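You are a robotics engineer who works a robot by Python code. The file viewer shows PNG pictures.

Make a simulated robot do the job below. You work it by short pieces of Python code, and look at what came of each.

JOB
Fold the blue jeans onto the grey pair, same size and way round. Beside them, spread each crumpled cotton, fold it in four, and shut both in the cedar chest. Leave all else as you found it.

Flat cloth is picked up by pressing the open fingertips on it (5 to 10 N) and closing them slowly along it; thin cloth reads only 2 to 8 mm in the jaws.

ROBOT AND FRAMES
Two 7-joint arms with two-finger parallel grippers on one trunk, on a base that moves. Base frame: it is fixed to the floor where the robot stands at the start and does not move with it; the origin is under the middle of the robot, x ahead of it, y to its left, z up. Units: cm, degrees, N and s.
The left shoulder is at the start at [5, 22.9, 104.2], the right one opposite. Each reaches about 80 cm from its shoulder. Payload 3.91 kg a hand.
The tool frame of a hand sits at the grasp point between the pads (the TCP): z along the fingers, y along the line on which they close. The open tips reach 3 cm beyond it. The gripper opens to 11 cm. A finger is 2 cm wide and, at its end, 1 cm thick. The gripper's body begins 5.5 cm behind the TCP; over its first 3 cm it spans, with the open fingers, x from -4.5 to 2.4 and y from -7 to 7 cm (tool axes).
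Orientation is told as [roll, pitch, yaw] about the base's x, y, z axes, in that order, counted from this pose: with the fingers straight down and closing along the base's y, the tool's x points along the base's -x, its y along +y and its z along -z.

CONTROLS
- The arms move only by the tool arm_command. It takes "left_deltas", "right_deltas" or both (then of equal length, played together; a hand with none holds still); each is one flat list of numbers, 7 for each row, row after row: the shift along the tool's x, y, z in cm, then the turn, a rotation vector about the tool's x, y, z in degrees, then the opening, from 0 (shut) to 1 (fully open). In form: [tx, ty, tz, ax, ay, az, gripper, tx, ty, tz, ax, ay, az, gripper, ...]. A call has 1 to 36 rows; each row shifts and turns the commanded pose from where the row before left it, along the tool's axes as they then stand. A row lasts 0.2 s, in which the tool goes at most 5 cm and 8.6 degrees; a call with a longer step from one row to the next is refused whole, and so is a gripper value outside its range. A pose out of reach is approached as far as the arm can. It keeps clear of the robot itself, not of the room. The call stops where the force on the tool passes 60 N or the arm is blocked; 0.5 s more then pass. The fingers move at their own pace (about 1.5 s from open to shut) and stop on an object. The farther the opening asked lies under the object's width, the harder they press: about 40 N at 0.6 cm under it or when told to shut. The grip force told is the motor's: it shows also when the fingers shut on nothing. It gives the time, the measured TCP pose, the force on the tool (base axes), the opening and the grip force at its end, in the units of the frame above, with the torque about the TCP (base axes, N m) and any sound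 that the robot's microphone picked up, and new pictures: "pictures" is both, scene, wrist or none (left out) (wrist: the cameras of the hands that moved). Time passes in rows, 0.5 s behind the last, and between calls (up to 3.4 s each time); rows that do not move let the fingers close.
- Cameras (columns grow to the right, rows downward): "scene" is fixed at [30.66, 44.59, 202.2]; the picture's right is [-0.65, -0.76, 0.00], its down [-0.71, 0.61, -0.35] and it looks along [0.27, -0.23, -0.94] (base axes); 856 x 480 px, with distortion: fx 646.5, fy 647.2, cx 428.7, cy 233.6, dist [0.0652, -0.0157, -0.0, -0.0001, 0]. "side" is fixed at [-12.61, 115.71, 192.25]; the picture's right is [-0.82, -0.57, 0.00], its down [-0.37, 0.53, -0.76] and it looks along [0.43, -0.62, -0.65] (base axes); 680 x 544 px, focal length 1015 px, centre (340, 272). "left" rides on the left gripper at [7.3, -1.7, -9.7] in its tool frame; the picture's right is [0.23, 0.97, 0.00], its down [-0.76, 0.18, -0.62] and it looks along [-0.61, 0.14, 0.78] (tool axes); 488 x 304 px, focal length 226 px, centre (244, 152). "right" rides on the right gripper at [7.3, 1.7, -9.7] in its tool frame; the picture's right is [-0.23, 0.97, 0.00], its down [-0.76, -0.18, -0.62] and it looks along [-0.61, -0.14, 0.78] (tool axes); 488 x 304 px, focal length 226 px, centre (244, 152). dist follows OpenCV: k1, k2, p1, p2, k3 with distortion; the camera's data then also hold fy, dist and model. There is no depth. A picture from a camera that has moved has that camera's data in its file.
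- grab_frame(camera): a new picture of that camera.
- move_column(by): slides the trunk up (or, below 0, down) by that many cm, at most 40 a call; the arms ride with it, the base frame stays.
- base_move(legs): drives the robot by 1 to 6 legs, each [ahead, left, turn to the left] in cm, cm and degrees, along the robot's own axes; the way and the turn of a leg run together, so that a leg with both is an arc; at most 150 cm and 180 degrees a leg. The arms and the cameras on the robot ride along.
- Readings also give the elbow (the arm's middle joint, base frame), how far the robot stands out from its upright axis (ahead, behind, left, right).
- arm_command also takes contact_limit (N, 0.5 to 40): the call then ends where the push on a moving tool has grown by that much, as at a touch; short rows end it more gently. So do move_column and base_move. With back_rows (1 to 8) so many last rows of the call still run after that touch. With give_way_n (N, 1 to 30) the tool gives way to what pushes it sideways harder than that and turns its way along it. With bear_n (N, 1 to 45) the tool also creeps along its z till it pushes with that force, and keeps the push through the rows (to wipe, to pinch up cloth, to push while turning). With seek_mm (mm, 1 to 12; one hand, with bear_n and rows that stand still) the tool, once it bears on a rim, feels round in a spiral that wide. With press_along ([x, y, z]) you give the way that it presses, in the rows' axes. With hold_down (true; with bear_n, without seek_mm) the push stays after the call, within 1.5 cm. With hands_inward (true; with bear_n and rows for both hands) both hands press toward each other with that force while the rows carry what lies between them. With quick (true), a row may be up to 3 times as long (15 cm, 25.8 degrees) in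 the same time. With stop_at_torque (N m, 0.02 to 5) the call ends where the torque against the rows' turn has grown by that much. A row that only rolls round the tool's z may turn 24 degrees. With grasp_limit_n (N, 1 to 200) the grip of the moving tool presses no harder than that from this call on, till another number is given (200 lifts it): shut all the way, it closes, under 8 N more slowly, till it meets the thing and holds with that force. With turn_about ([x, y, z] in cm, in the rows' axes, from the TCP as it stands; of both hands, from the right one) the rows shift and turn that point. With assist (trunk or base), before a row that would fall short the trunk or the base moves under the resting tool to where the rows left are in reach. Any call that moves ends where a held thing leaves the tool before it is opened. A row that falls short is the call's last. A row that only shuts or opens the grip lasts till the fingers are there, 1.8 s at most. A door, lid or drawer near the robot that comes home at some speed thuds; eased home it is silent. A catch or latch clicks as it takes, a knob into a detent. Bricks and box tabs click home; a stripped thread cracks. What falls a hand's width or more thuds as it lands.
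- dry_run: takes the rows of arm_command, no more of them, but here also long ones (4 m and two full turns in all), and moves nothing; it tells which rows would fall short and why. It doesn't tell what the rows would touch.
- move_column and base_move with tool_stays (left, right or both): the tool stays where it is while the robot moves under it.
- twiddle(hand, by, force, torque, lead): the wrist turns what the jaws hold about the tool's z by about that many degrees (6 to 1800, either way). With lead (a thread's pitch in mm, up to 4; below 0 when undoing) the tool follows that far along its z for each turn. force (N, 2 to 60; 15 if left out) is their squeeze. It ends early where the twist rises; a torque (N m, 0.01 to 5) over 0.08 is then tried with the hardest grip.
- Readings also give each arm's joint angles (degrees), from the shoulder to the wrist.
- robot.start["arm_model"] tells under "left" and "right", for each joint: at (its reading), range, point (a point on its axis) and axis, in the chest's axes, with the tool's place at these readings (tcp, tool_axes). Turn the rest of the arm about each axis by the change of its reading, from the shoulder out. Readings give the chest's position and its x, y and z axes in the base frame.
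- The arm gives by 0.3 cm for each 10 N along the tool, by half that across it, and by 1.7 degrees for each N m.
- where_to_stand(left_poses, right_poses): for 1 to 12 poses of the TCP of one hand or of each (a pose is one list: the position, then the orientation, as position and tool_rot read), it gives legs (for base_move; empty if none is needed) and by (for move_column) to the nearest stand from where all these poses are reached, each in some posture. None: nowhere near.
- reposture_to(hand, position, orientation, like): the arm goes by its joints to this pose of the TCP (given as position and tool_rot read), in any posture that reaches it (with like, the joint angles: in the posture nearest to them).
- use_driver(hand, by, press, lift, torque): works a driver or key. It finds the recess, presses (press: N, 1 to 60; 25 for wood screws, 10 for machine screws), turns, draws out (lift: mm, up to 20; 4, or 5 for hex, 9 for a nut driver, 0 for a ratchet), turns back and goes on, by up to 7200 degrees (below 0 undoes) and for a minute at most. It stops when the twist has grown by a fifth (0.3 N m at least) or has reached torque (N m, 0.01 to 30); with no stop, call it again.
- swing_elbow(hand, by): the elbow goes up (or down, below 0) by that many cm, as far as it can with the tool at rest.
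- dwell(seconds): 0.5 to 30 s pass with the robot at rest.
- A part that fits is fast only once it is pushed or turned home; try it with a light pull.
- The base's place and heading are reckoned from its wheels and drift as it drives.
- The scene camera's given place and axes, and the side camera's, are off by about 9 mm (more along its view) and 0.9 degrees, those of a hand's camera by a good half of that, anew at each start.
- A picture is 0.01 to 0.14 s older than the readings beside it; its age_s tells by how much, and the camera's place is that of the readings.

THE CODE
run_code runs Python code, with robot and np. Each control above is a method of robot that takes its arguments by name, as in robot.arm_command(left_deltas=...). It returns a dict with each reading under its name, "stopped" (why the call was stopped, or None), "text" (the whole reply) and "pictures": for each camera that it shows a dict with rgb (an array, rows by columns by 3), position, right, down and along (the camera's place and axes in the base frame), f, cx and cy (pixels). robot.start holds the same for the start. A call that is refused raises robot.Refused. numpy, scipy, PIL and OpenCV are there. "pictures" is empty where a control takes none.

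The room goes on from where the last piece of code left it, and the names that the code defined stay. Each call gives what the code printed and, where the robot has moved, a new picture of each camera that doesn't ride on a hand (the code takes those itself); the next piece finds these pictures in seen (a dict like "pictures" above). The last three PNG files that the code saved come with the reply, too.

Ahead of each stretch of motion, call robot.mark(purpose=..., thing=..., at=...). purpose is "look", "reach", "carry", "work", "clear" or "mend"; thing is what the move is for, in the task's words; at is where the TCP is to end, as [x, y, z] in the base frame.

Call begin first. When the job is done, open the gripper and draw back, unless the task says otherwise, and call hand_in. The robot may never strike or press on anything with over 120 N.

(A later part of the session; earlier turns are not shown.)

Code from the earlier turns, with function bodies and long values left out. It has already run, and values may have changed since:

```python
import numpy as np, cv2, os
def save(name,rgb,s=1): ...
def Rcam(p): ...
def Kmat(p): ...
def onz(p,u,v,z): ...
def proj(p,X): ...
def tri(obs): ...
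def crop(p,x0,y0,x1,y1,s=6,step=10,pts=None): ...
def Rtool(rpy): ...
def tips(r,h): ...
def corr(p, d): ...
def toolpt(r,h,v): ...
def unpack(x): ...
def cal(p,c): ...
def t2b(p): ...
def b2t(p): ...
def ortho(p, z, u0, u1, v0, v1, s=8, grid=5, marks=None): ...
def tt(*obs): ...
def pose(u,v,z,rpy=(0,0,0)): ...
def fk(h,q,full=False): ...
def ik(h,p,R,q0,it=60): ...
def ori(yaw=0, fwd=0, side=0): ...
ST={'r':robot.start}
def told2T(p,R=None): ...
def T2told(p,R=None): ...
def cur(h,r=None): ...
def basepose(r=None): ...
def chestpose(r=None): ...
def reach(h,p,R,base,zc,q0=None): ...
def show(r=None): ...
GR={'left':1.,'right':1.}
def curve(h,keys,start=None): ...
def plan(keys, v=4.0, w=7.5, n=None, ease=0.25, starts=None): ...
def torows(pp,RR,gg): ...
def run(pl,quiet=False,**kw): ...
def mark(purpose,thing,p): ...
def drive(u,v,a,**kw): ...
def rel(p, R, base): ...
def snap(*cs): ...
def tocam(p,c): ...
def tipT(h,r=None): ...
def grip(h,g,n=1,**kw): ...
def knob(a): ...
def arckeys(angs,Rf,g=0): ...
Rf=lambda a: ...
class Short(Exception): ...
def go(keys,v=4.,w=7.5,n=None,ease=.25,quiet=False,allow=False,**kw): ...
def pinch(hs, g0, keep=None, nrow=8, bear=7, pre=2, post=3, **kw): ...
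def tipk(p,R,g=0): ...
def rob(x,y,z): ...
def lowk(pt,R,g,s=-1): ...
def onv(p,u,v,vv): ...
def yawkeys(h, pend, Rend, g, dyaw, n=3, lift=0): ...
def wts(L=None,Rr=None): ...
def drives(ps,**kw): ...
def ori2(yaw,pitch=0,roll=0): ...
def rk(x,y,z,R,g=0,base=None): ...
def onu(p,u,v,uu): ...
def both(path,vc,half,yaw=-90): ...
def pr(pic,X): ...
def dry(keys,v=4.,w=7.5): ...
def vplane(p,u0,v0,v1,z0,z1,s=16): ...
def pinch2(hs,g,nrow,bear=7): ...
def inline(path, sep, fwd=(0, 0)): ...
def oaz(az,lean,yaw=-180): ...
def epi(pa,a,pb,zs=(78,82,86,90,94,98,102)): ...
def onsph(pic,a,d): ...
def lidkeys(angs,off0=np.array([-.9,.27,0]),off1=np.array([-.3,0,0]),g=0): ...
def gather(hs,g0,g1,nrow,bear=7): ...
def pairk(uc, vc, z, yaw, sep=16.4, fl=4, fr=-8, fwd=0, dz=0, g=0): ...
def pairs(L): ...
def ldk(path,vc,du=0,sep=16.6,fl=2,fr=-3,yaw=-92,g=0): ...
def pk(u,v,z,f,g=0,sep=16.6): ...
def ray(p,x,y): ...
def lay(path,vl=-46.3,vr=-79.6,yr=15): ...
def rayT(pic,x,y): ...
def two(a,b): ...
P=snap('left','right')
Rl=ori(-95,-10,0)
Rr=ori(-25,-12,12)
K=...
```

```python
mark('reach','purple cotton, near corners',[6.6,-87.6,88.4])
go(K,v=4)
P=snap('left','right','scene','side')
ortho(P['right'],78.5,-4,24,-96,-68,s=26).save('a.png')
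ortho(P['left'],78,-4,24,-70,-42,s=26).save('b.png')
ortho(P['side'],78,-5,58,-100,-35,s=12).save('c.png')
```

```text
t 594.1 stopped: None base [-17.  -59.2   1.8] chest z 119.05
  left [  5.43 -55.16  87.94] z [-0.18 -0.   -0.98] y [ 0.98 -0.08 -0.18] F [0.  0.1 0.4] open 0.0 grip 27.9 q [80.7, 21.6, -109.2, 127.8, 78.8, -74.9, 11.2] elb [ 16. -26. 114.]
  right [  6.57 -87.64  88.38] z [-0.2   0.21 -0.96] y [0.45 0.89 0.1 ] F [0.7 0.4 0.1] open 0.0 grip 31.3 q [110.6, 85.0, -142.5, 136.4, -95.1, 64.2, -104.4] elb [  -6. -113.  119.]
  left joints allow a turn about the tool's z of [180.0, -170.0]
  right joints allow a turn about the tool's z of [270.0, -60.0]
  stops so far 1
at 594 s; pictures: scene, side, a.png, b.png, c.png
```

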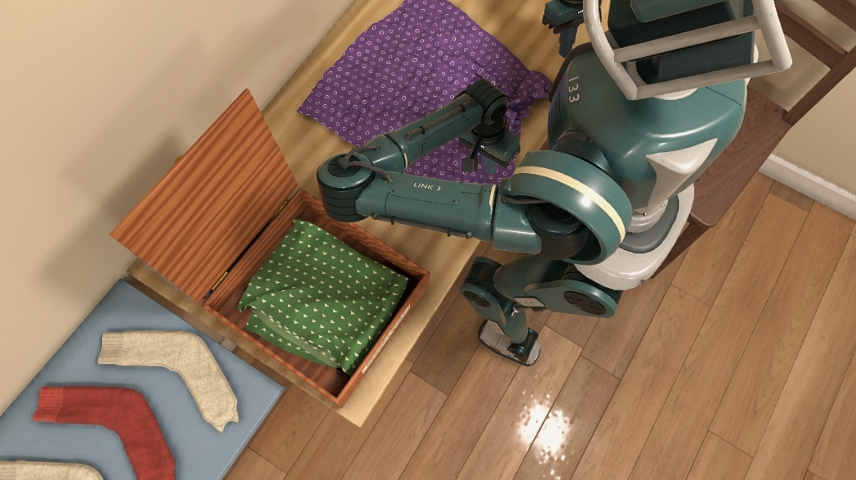

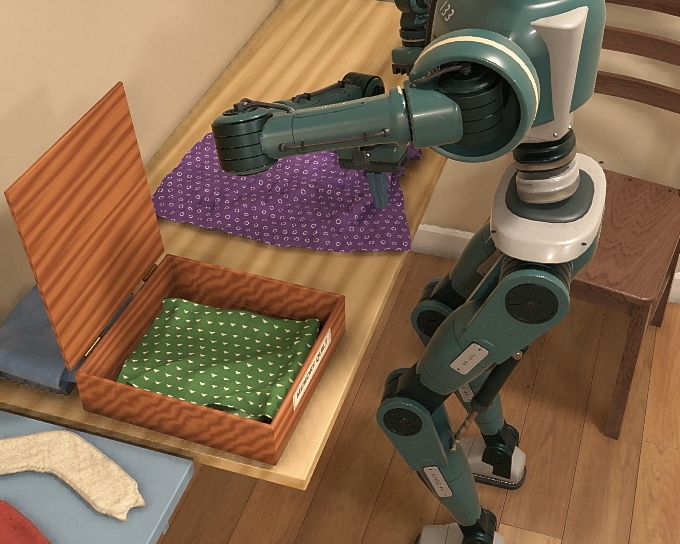

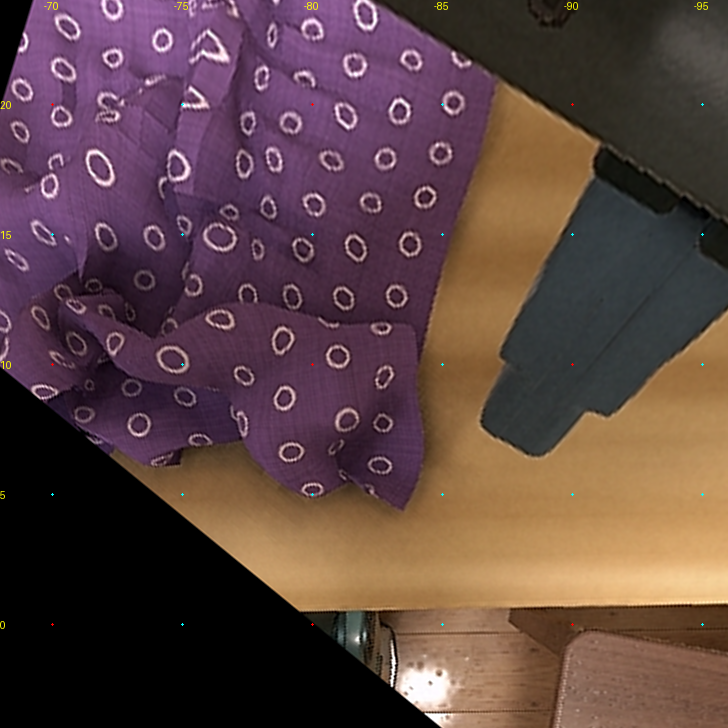

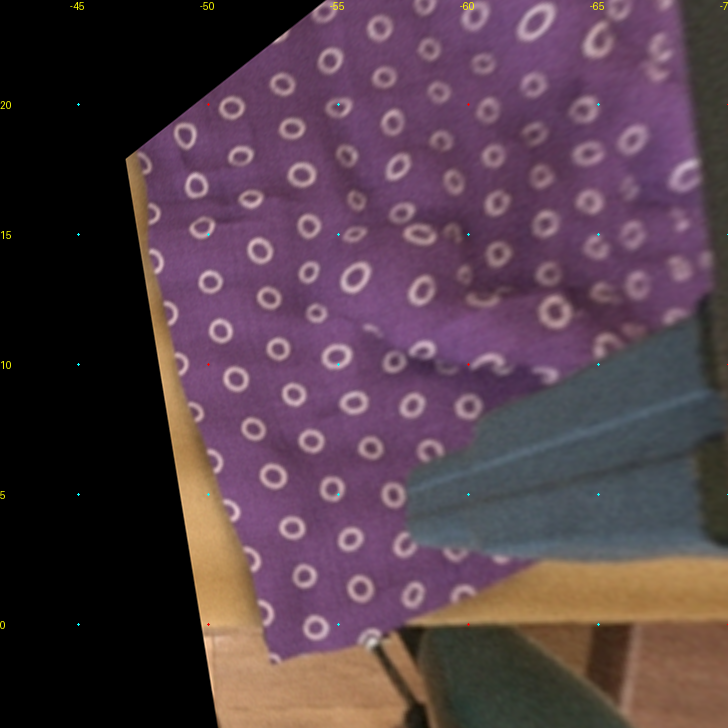

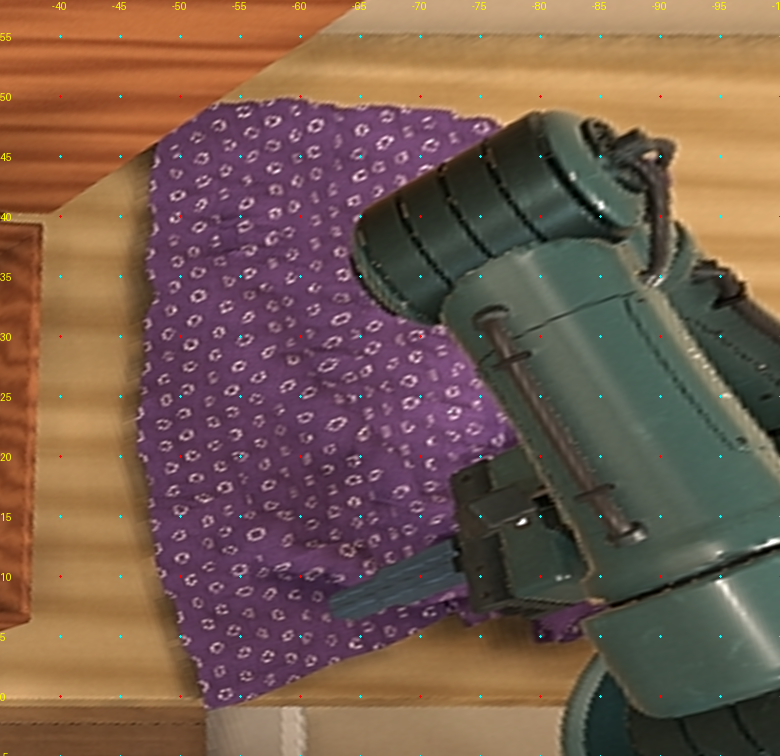

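```python
def pdrag(D,n=8,bear=3.5,pre=2):
    # D: {hand:(du,dv)} level drag under a light press
    out={}
    t=(np.arange(n)+.5)/n;w=np.minimum(1,np.minimum(t,1-t)/.25);w/=w.sum()
    for h,d in D.items():
        R=cur(h)[1];s=R.T@np.array([d[0],d[1],0.]);g=GR[h]
        rows=[[0,0,0,0,0,0,g]]*pre+[[*(s*k),0,0,0,g] for k in w]
        out[h+'_deltas']=[float(x) for x in np.ravel(rows)]
    d=robot.dry_run(**out)
    if 'every row is in reach' not in d['text']: raise Short(d['text'])
    r=robot.arm_command(**out,bear_n=bear);ST['r']=r;show(r);return r
Rl=ori(-95,-10,0);Rr=ori(-20,-15,6)
K={'left':[tipk([3.2,-54.2,81],Rl),tipk([2.7,-54,78.5],Rl)],'right':[tipk([5.7,-83.2,81.5],Rr),tipk([5.9,-82.6,79.0],Rr)]}
K2={'left':K['left']+[tipk([4.7,-47.7,78.4],Rl)],'right':K['right']+[tipk([2.2,-88.3,78.9],Rr)]}
dry(K2)
print(GR)
```

```text
6 every row is in reach
{'left': 0.0, 'right': 0.0}
at 594 s; pictures: scene, side
```

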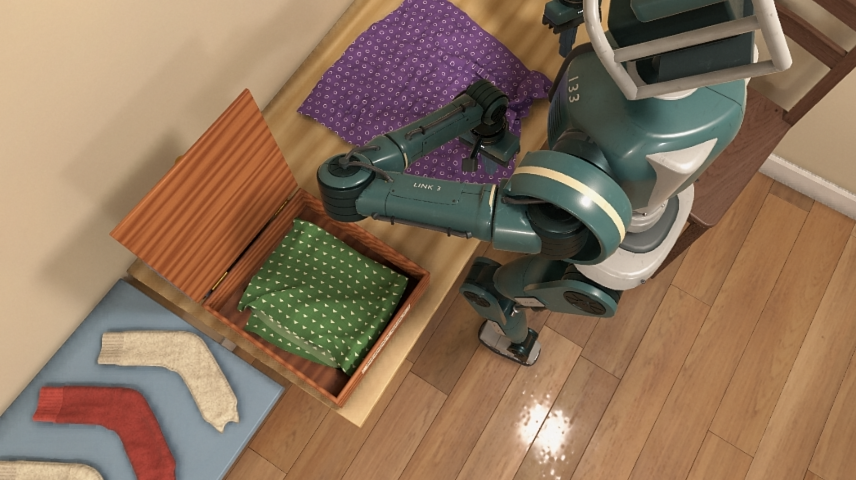

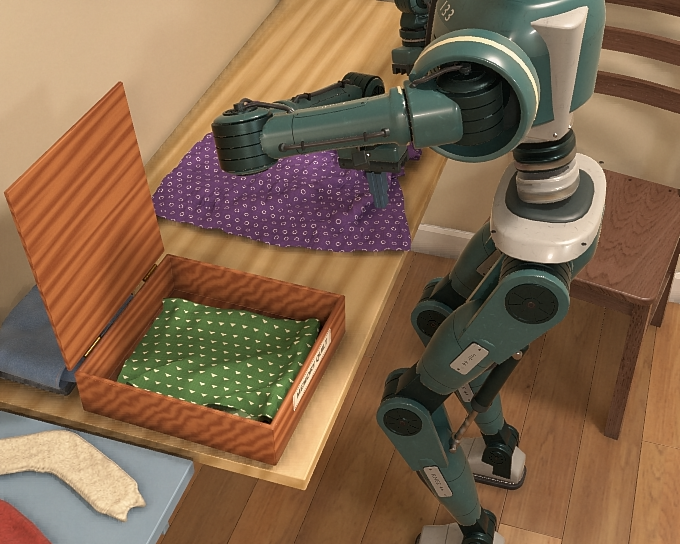

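```python
K['right']=[tipk([5.4,-83.2,81.5],Rr),tipk([5.6,-82.6,79.0],Rr)]
mark('reach','purple cotton, near corners',[6.4,-82.9,81.9])
go(K,v=3)
mark('work','purple cotton, smooth the near edge',[2.8,-88.6,81.7])
pdrag({'left':(2.0,6.2),'right':(-3.7,-5.7)},n=9,pre=3)
P=snap('left','right','scene','side')
save('a.png',P['right']['rgb'],2)
ortho(P['scene'],78,-5,58,-100,-35,s=12).save('b.png')
ortho(P['side'],78,-5,58,-100,-35,s=12).save('c.png')
```

```text
t 595.4 stopped: None base [-17.  -59.2   1.8] chest z 119.25
  left [  3.23 -53.91  81.5 ] z [-0.17  0.   -0.99] y [ 0.98 -0.09 -0.17] F [0.3 0.1 0.7] open 0.0 grip 28.1 q [73.5, 21.4, -117.8, 125.0, 66.6, -70.0, 12.5] elb [ 15. -26. 110.]
  right [  6.36 -82.87  81.86] z [-0.26  0.1  -0.96] y [0.36 0.93 0.  ] F [0.4 0.1 0.6] open 0.0 grip 30.6 q [79.1, 64.3, -123.3, 129.4, -105.5, 60.5, -91.1] elb [   4. -109.  115.]
  left joints allow a turn about the tool's z of [200.0, -190.0]
  right joints allow a turn about the tool's z of [260.0, -80.0]
  stops so far 1
t 598.3 stopped: None base [-17.  -59.2   1.8] chest z 119.24
  left [  5.11 -47.72  81.  ] z [-0.17  0.   -0.99] y [ 0.98 -0.09 -0.17] F [ 0.3 -1.1  3.5] open 0.0 grip 27.8 q [76.3, 34.1, -121.5, 127.7, 65.4, -66.5, 2.8] elb [ 12. -20. 112.]
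  right [  2.6  -88.56  81.37] z [-0.26  0.11 -0.96] y [0.36 0.93 0.01] F [0.5 0.8 1.4] open 0.0 grip 31.1 q [77.8, 79.2, -126.8, 132.4, -110.0, 59.8, -101.7] elb [  -4. -112.  117.]
  left joints allow a turn about the tool's z of [190.0, -180.0]
  right joints allow a turn about the tool's z of [270.0, -70.0]
  stops so far 1
at 598 s; pictures: scene, side, a.png, b.png, c.png
```

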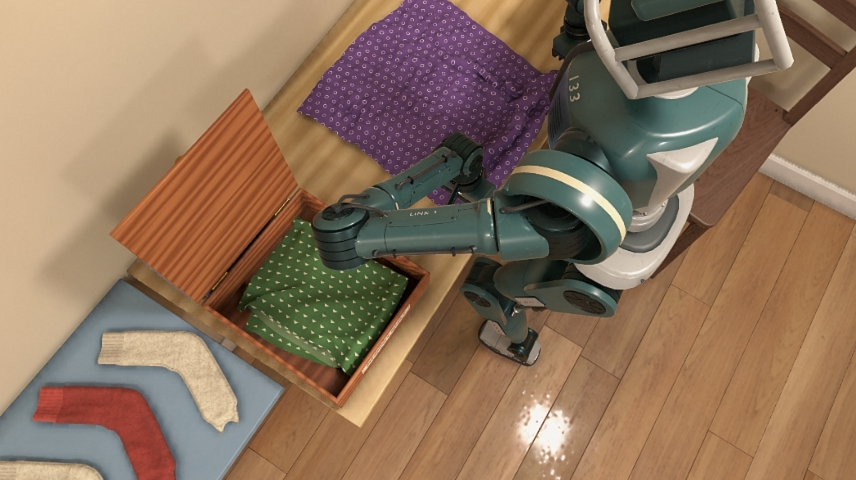

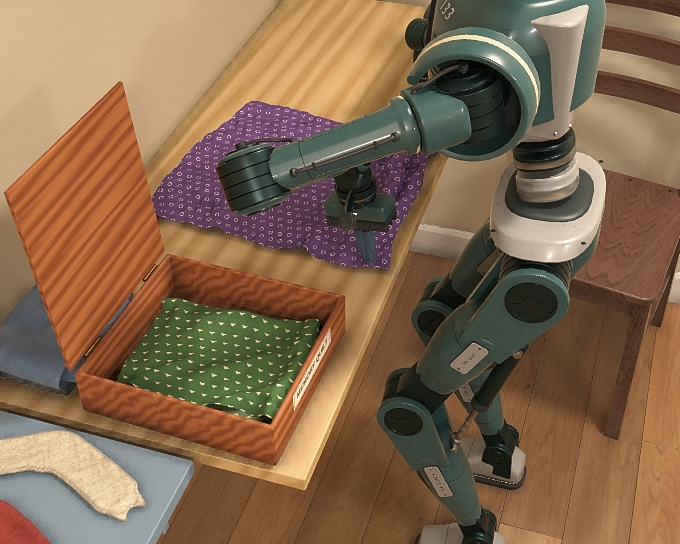

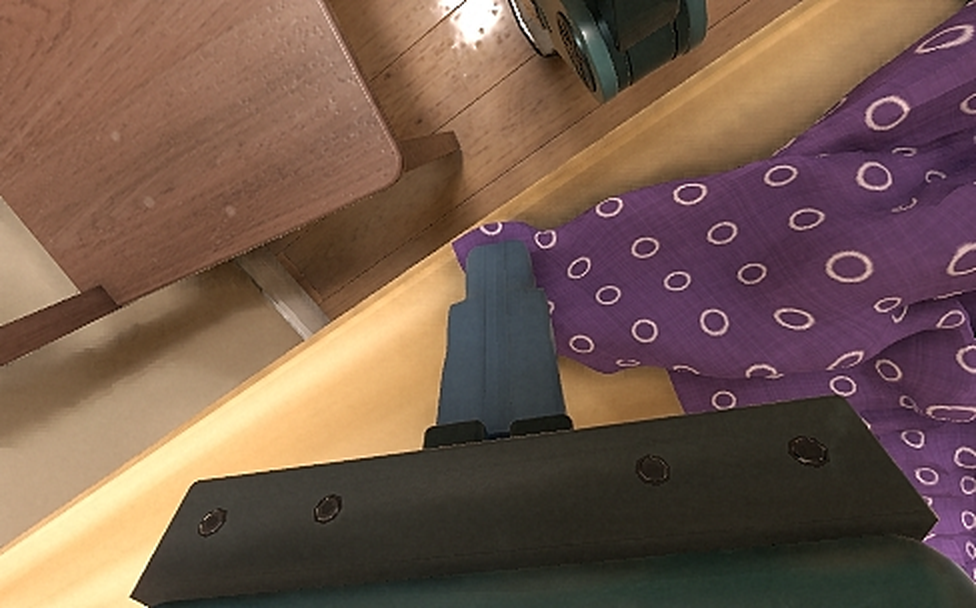

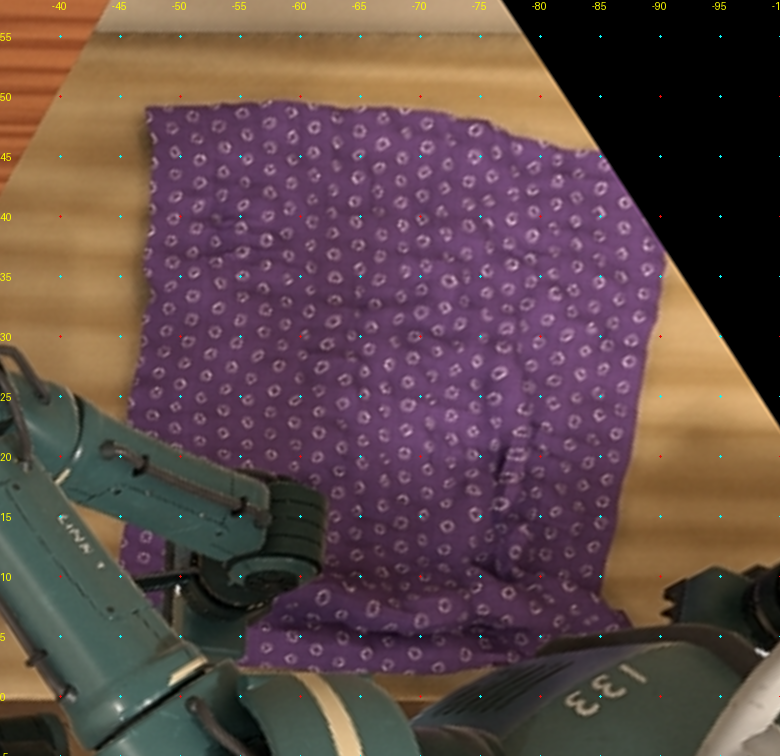

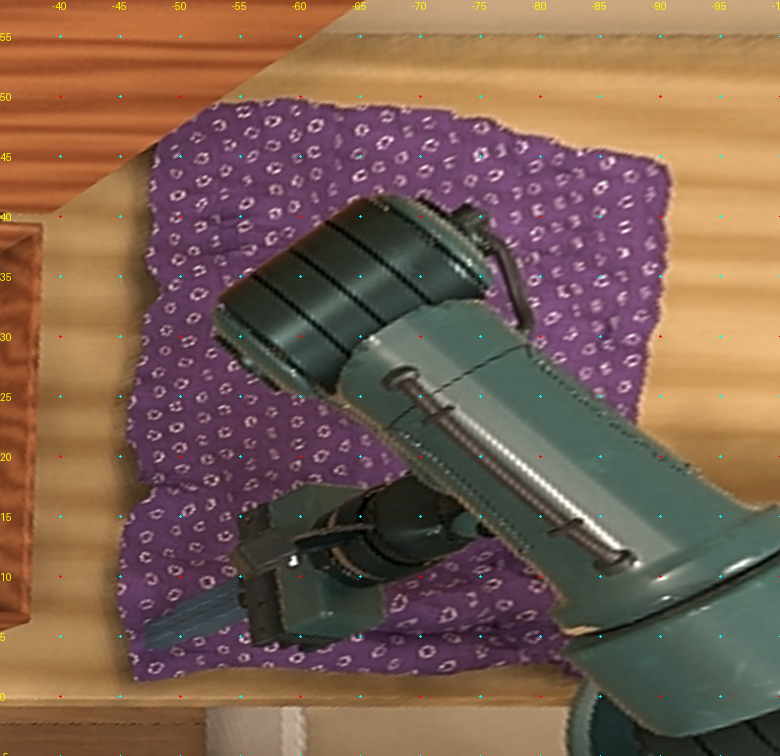

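```python
ortho(P['right'],78.3,-4,20,-96,-70,s=26).save('a.png')
Rl=ori(-100,-12,-22);Rr=ori(-75,22,0)
pl,pr_=cur('left')[0],cur('right')[0]
K={'left':[tipk([5.2,-49,82.5],ori(-95,-10,0)),tipk([6,-62,86],ori(-97,-11,-10)),tipk([4.5,-76,84],Rl)],
   'right':[tipk([4,-89,83],ori(-22,-14,6)),tipk([20,-90,87],ori(-45,2,3)),tipk([41,-88.5,85],Rr)]}
dry(K)
K2={'left':K['left']+[tipk([3,-80,78.4],Rl),tipk([2,-80,78.4],Rl)],'right':K['right']+[tipk([42.5,-88.8,78.7],Rr),tipk([48.5,-88.5,78.7],Rr)]}
dry(K2)
```

```text
14 every row is in reach
19 every row is in reach
at 598 s; pictures: scene, side, a.png
```

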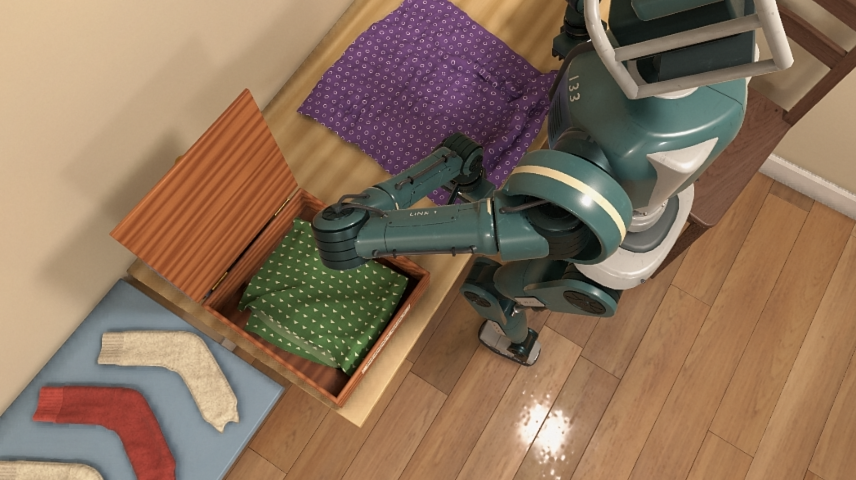

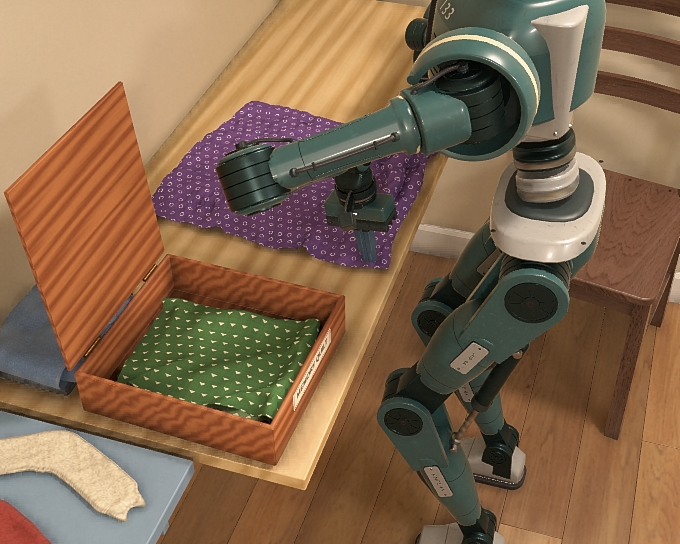

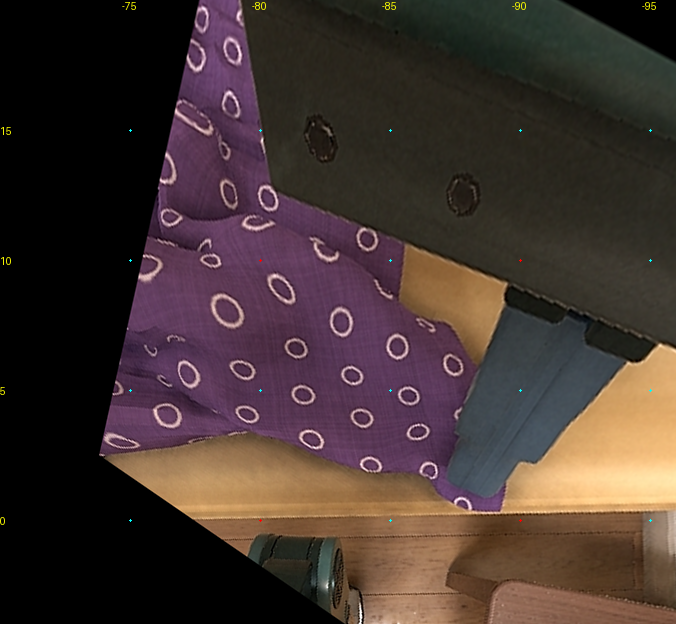

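```python
Rl=ori(-100,-10,-30)
K['left'][-1]=tipk([4.5,-80,84],Rl)
K2={'left':K['left']+[tipk([3.2,-85,78.5],Rl),tipk([2.2,-85,78.5],Rl)],'right':K['right']+[tipk([42.5,-88.8,78.7],Rr),tipk([48.5,-88.5,78.7],Rr)]}
d=dry(K2)
assert 'every row' in d['text']
mark('reach','purple cotton, far-right corner',[40,-88.5,87.8])
go(K,v=4.5)
P=snap('left','right','scene','side')
ortho(P['right'],78,30,56,-100,-76,s=26).save('a.png')
ortho(P['left'],78.5,-4,20,-96,-72,s=26).save('b.png')
```

```text
19 every row is in reach
t 601.4 stopped: None base [-17.  -59.2   1.8] chest z 119.56
  left [  5.01 -78.51  86.32] z [-0.15 -0.5  -0.85] y [ 0.98 -0.15 -0.09] F [0.3 0.2 0.6] open 0.0 grip 27.9 q [67.2, -3.7, -104.8, 102.1, 63.6, -51.5, 12.0] elb [ 16. -39. 107.]
  right [ 39.82 -88.35  87.81] z [ 0.38 -0.   -0.93] y [0.89 0.26 0.36] F [0.4 0.4 0.4] open 0.0 grip 31.5 q [81.6, 51.0, -103.8, 88.7, -113.0, 53.8, -55.6] elb [  10. -104.  116.]
  left joints allow a turn about the tool's z of [220.0, -190.0]
  right joints allow a turn about the tool's z of [240.0, -120.0]
  stops so far 1
at 601 s; pictures: scene, side, a.png, b.png
```

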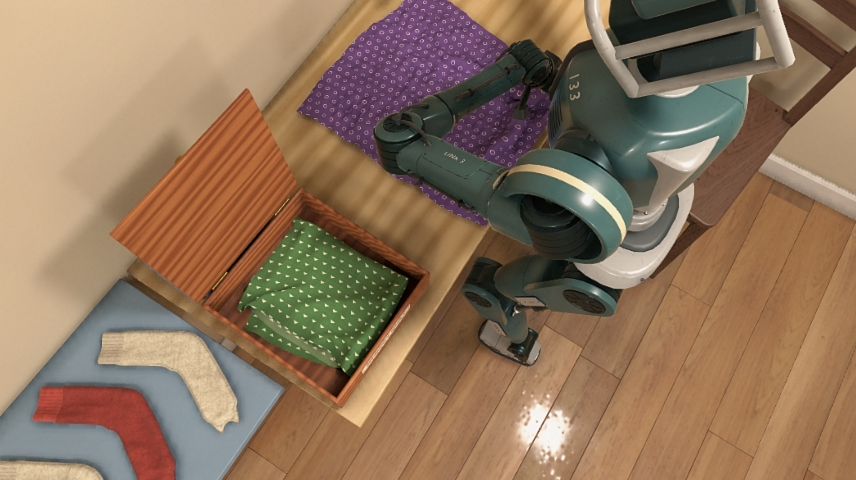

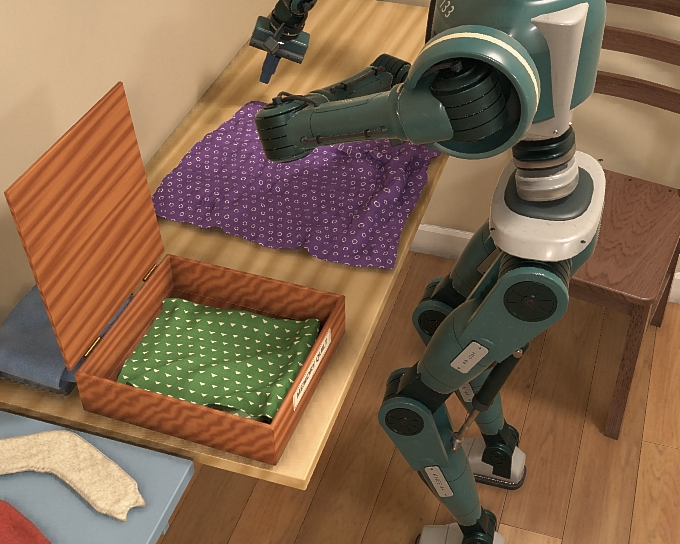

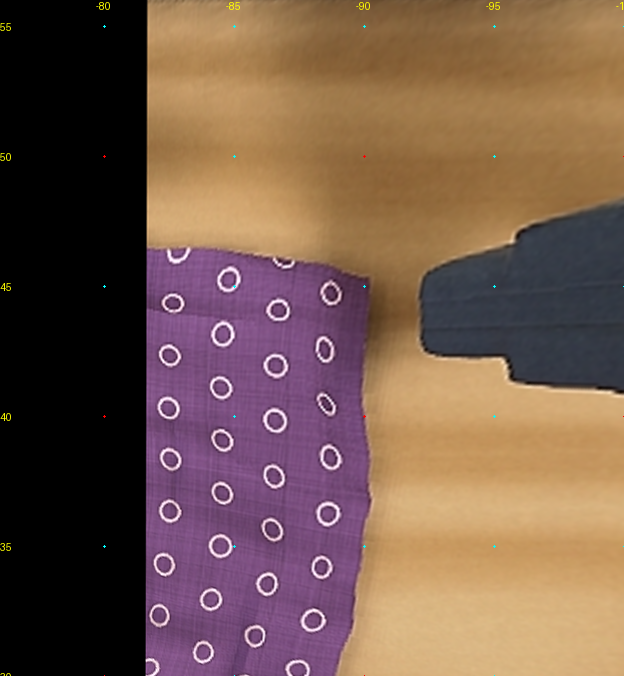

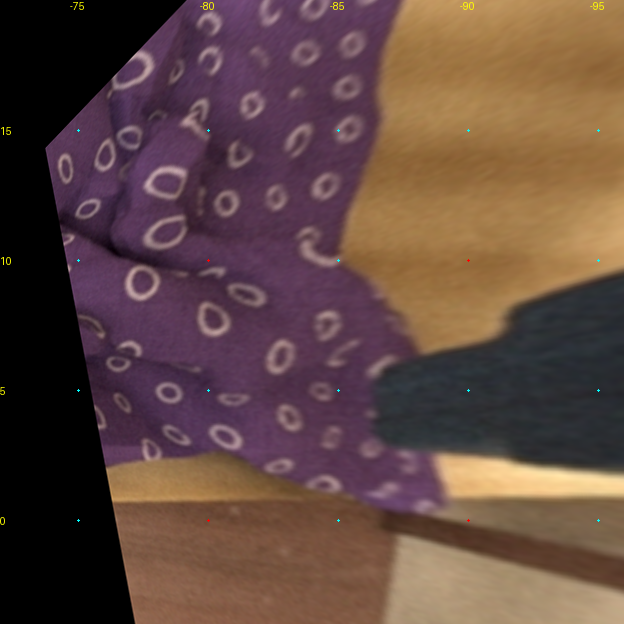

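```python
K={'left':[tipk([3.2,-84.6,81.3],Rl),tipk([3.0,-85.6,78.7],Rl)],'right':[tipk([43.2,-88.4,81.3],Rr),tipk([43.6,-88.3,78.8],Rr)]}
go(K,v=3)
mark('work','purple cotton, smooth the right edge',[47.8,-88.2,81.4])
pdrag({'left':(0,0),'right':(5.4,0.2)},n=8,pre=3)
P=snap('left','right','scene','side')
save('a.png',P['left']['rgb'],2)
ortho(P['scene'],78,-5,58,-100,-35,s=12).save('b.png')
ortho(P['side'],78,-5,58,-100,-35,s=12).save('c.png')
```

```text
t 602.6 stopped: None base [-17.  -59.2   1.8] chest z 119.56
  left [  3.55 -84.1   81.25] z [-0.15 -0.5  -0.85] y [ 0.99 -0.15 -0.08] F [0.4 0.2 0.7] open 0.0 grip 28.2 q [59.6, -14.2, -108.4, 86.0, 61.1, -47.7, 8.7] elb [ 13. -45. 104.]
  right [ 42.46 -88.36  81.62] z [ 0.38  0.   -0.93] y [0.89 0.26 0.36] F [0.8 0.3 0.3] open 0.0 grip 30.4 q [74.6, 43.3, -103.9, 74.1, -112.0, 46.4, -60.1] elb [  12. -101.  113.]
  left joints allow a turn about the tool's z of [190.0, -150.0]
  right joints allow a turn about the tool's z of [240.0, -110.0]
  stops so far 1
t 605.0 stopped: None base [-17.  -59.2   1.8] chest z 119.56
  left [  3.46 -84.26  80.99] z [-0.15 -0.5  -0.85] y [ 0.99 -0.15 -0.08] F [0.3 0.4 3.6] open 0.0 grip 28.5 q [59.2, -14.5, -108.6, 85.4, 60.9, -47.4, 8.6] elb [ 13. -45. 104.]
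  right [ 47.83 -88.19  81.48] z [ 0.38  0.   -0.93] y [0.89 0.26 0.36] F [0.  0.4 1.5] open 0.0 grip 31.3 q [73.1, 33.3, -100.4, 54.3, -102.5, 46.1, -74.2] elb [ 15. -97. 111.]
  left joints allow a turn about the tool's z of [190.0, -140.0]
  right joints allow a turn about the tool's z of [250.0, -100.0]
  stops so far 1
at 605 s; pictures: scene, side, a.png, b.png, c.png
```

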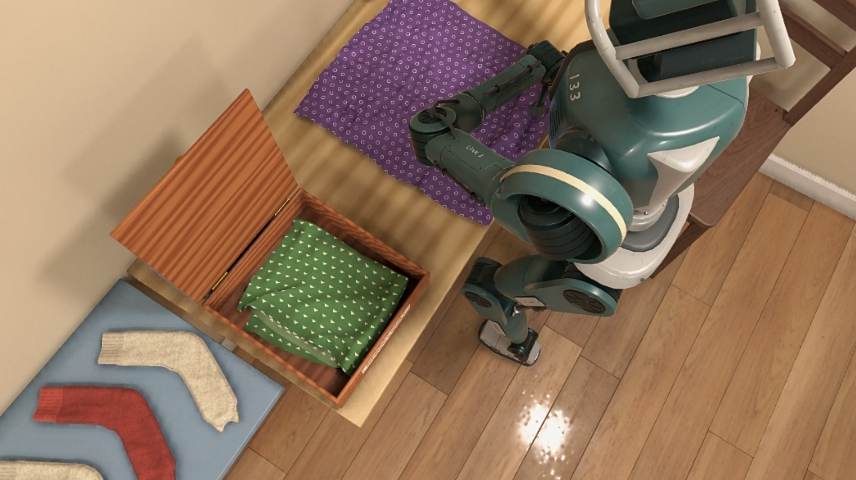

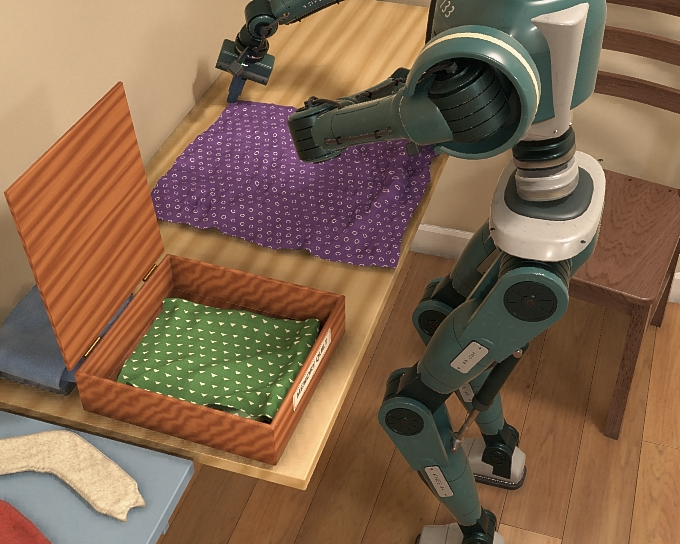

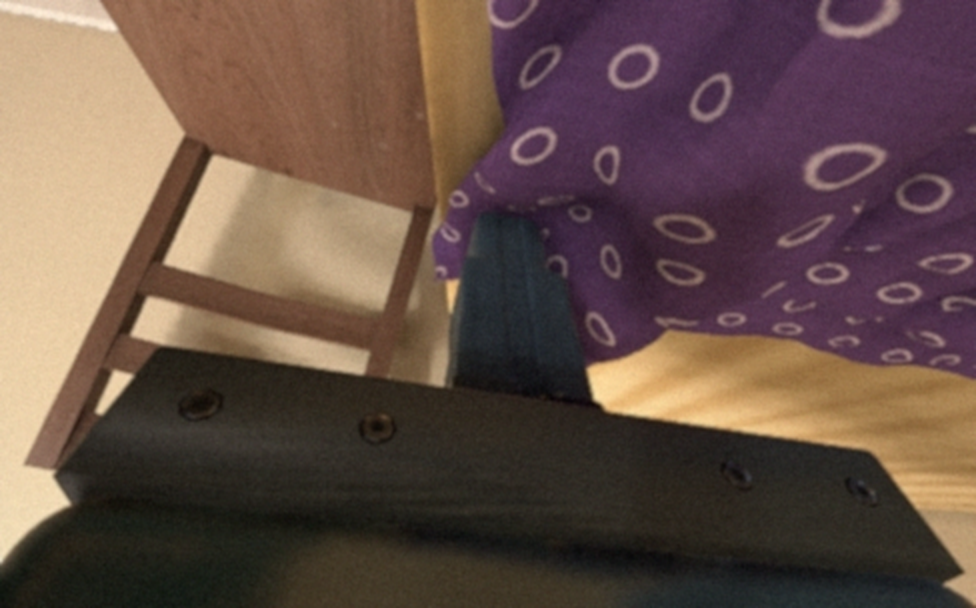

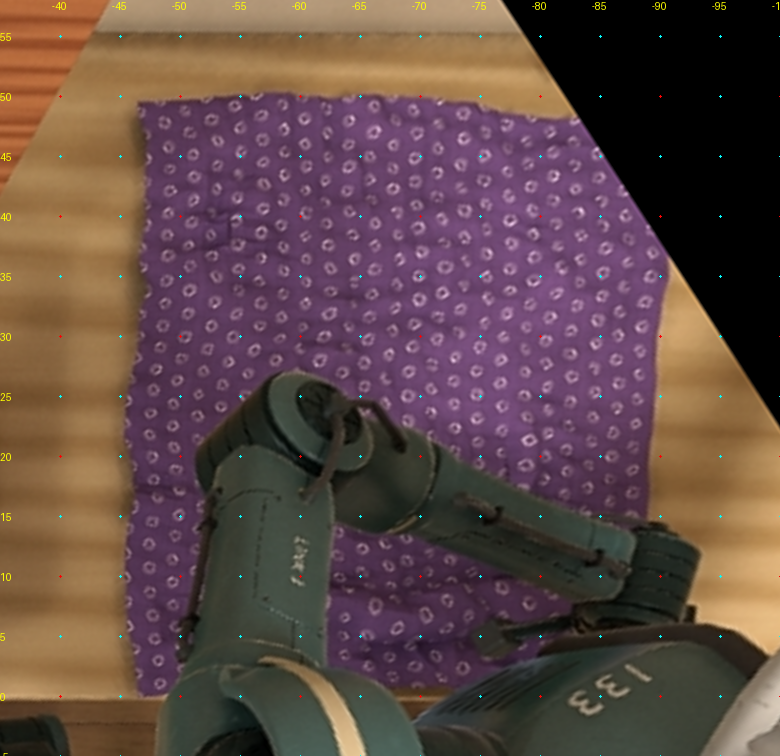

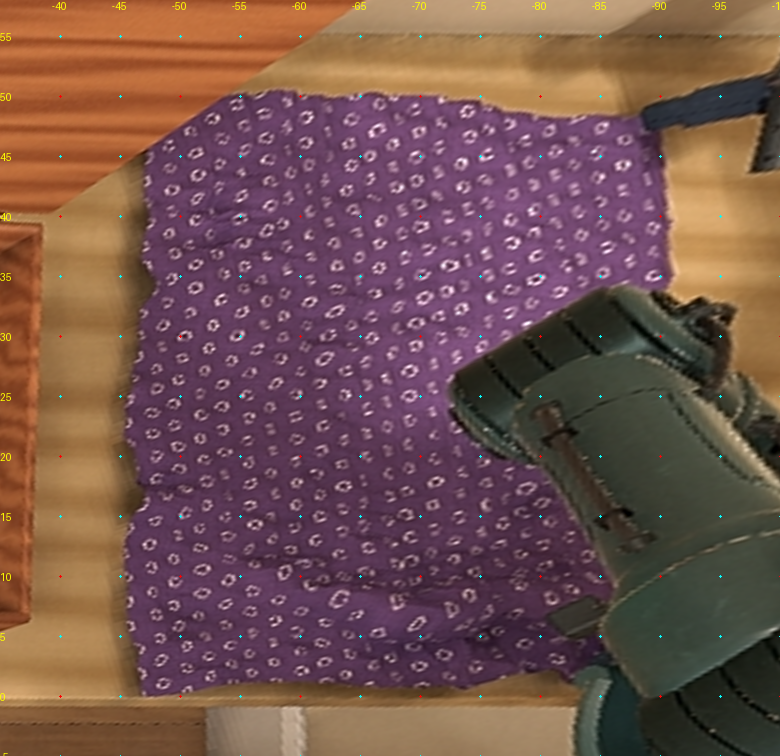

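```python
ortho(P['right'],78,32,56,-100,-76,s=26).save('a.png')
ortho(P['left'],78.3,-4,24,-96,-72,s=26).save('b.png')
```

```text
at 605 s; pictures: a.png, b.png
```

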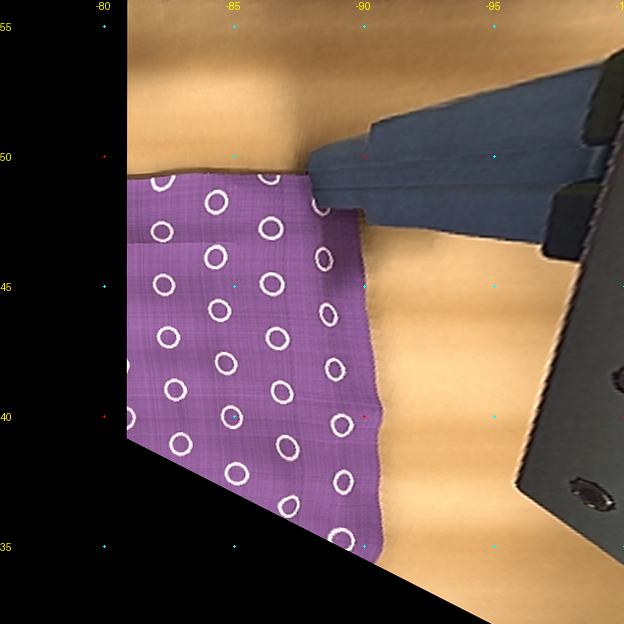

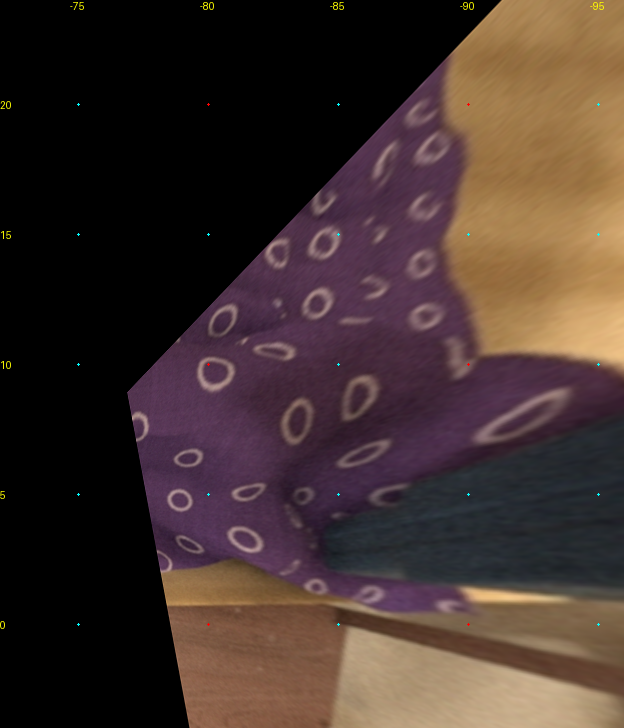

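```python
Rv=ori(-90,0,0)
K={'left':[tipk([3.8,-83,83],ori(-100,-10,-28),0),tipk([12,-66,88],ori(-95,-5,-12),.15),tipk([24.8,-47.5,87],Rv,.29)],
   'right':[tipk([47.5,-88.1,83],ori(-77,20,0),0),tipk([36,-88,87],ori(-84,10,0),.15),tipk([24,-87.5,87],Rv,.29)]}
dry(K)
mark('reach','purple cotton, middles of the side edges',[24,-87.5,90])
go(K,v=4.5)
P=snap('left','right','scene','side')
ortho(P['right'],78,-2,52,-96,-76,s=18).save('a.png')
ortho(P['left'],78,-2,52,-62,-40,s=18).save('b.png')
ortho(P['side'],78,-5,58,-100,-35,s=12).save('c.png')
```

```text
16 every row is in reach
t 608.4 stopped: None base [-17.  -59.2   1.8] chest z 119.2
  left [ 24.79 -47.46  89.85] z [-0. -0. -1.] y [ 1.  0. -0.] F [0.1 0.1 0.5] open 3.12 grip 0.1 q [86.4, 34.2, -104.8, 105.5, 82.6, -74.5, -18.9] elb [ 14. -20. 117.]
  right [ 24.08 -87.47  89.99] z [-0. -0. -1.] y [ 1.  0. -0.] F [0.4 0.6 0.2] open 3.18 grip 0.1 q [84.5, 63.2, -102.8, 112.8, -99.3, 74.8, -37.2] elb [   5. -108.  117.]
  left joints allow a turn about the tool's z of [150.0, -190.0]
  right joints allow a turn about the tool's z of [210.0, -130.0]
  stops so far 1
at 608 s; pictures: scene, side, a.png, b.png, c.png
```

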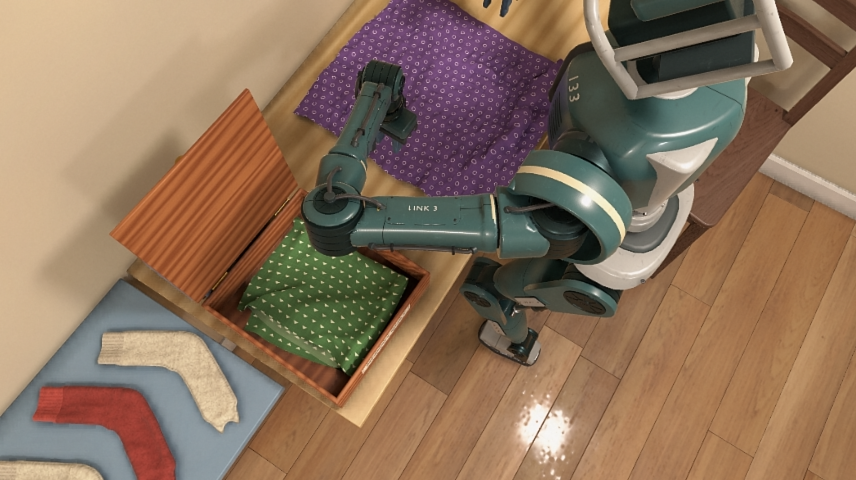

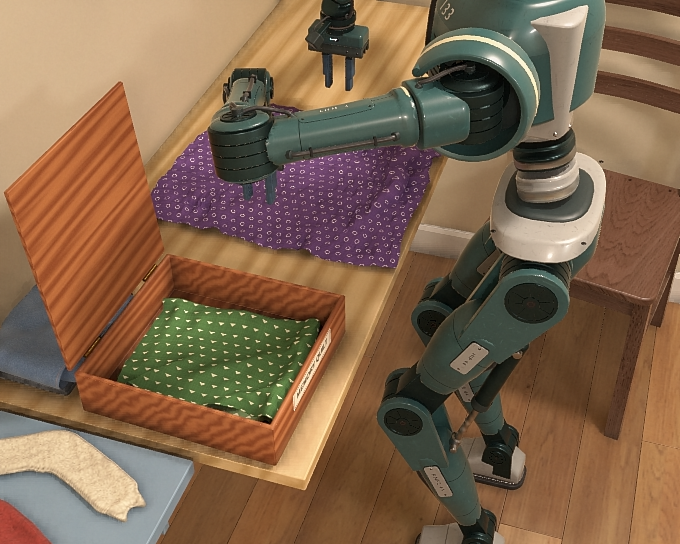

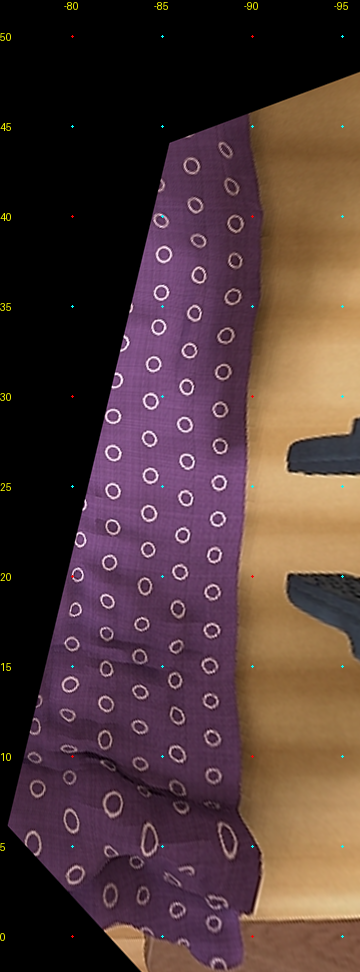

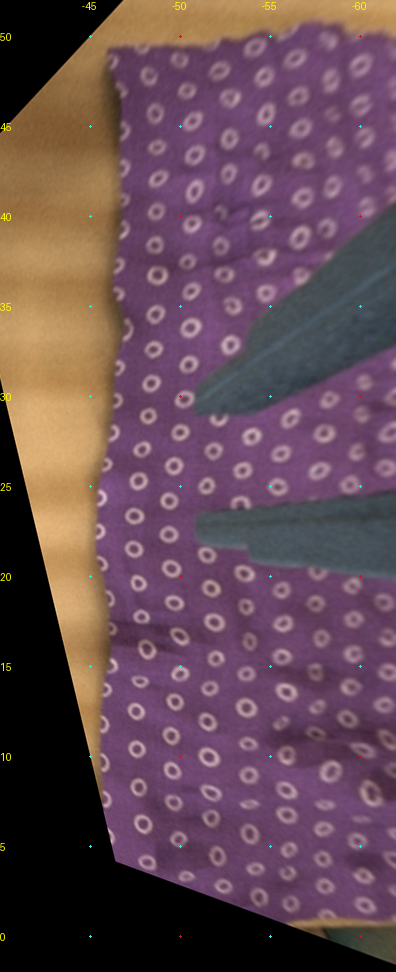

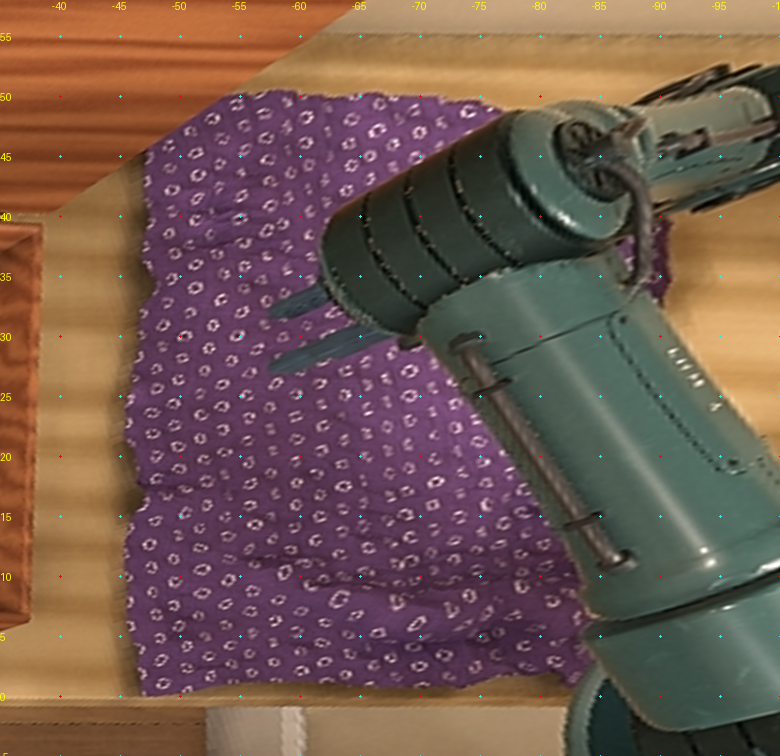

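```python
K={'left':[tipk([25.5,-47.6,81.5],Rv,.29),tipk([25.6,-47.6,78.35],Rv,.29)],'right':[tipk([22.8,-87.6,81.8],Rv,.29),tipk([22.7,-87.6,78.65],Rv,.29)]}
mark('reach','purple cotton, middles of the side edges',[22.7,-87.6,81.4])
go(K,v=3)
pinch(['left','right'],.29,nrow=7,bear=7)
P=snap('left','right')
save('a.png',P['left']['rgb'],2);save('b.png',P['right']['rgb'],2)
```

```text
t 609.8 stopped: None base [-17.  -59.2   1.8] chest z 119.26
  left [ 25.5  -47.63  81.36] z [-0.  0. -1.] y [ 1.  0. -0.] F [0.  0.1 0.5] open 3.12 grip 0.1 q [78.3, 29.6, -109.7, 96.1, 75.9, -66.4, -20.4] elb [ 14. -22. 113.]
  right [ 22.74 -87.57  81.68] z [-0.  0. -1.] y [ 1. -0. -0.] F [0.5 0.3 0.5] open 3.18 grip 0.1 q [75.7, 60.0, -108.0, 108.1, -107.6, 64.0, -35.0] elb [   6. -107.  114.]
  left joints allow a turn about the tool's z of [150.0, -200.0]
  right joints allow a turn about the tool's z of [210.0, -140.0]
  stops so far 1
t 612.3 stopped: stopped in row 8 (right hand): the held thing left the tool; the commanded pose is now the measured one base [-17.  -59.2   1.8] chest z 119.24
  left [ 25.6  -47.68  80.93] z [ 0.  0. -1.] y [ 1. -0.  0.] F [0.3 0.3 2.7] open 0.8 grip 17.4 q [77.6, 29.4, -109.6, 95.4, 75.6, -66.0, -20.7] elb [ 14. -22. 113.]
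  right [ 22.67 -87.54  81.24] z [ 0.  0. -1.] y [ 1. -0.  0.] F [0.5 0.4 0.3] open 0.48 grip 0.1 q [75.0, 60.0, -108.0, 108.0, -108.3, 63.3, -34.8] elb [   6. -107.  114.]
  left_mean force [-0.12, 0.37, 5.47]
  right_mean force [-0.19, 0.11, 5.49]
  left joints allow a turn about the tool's z of [150.0, -200.0]
  right joints allow a turn about the tool's z of [210.0, -140.0]
  stops so far 1
  stopped in row 8 (right hand) the held thing left the tool; the commanded pose is now the measured one
at 612 s; pictures: scene, side, a.png, b.png
```

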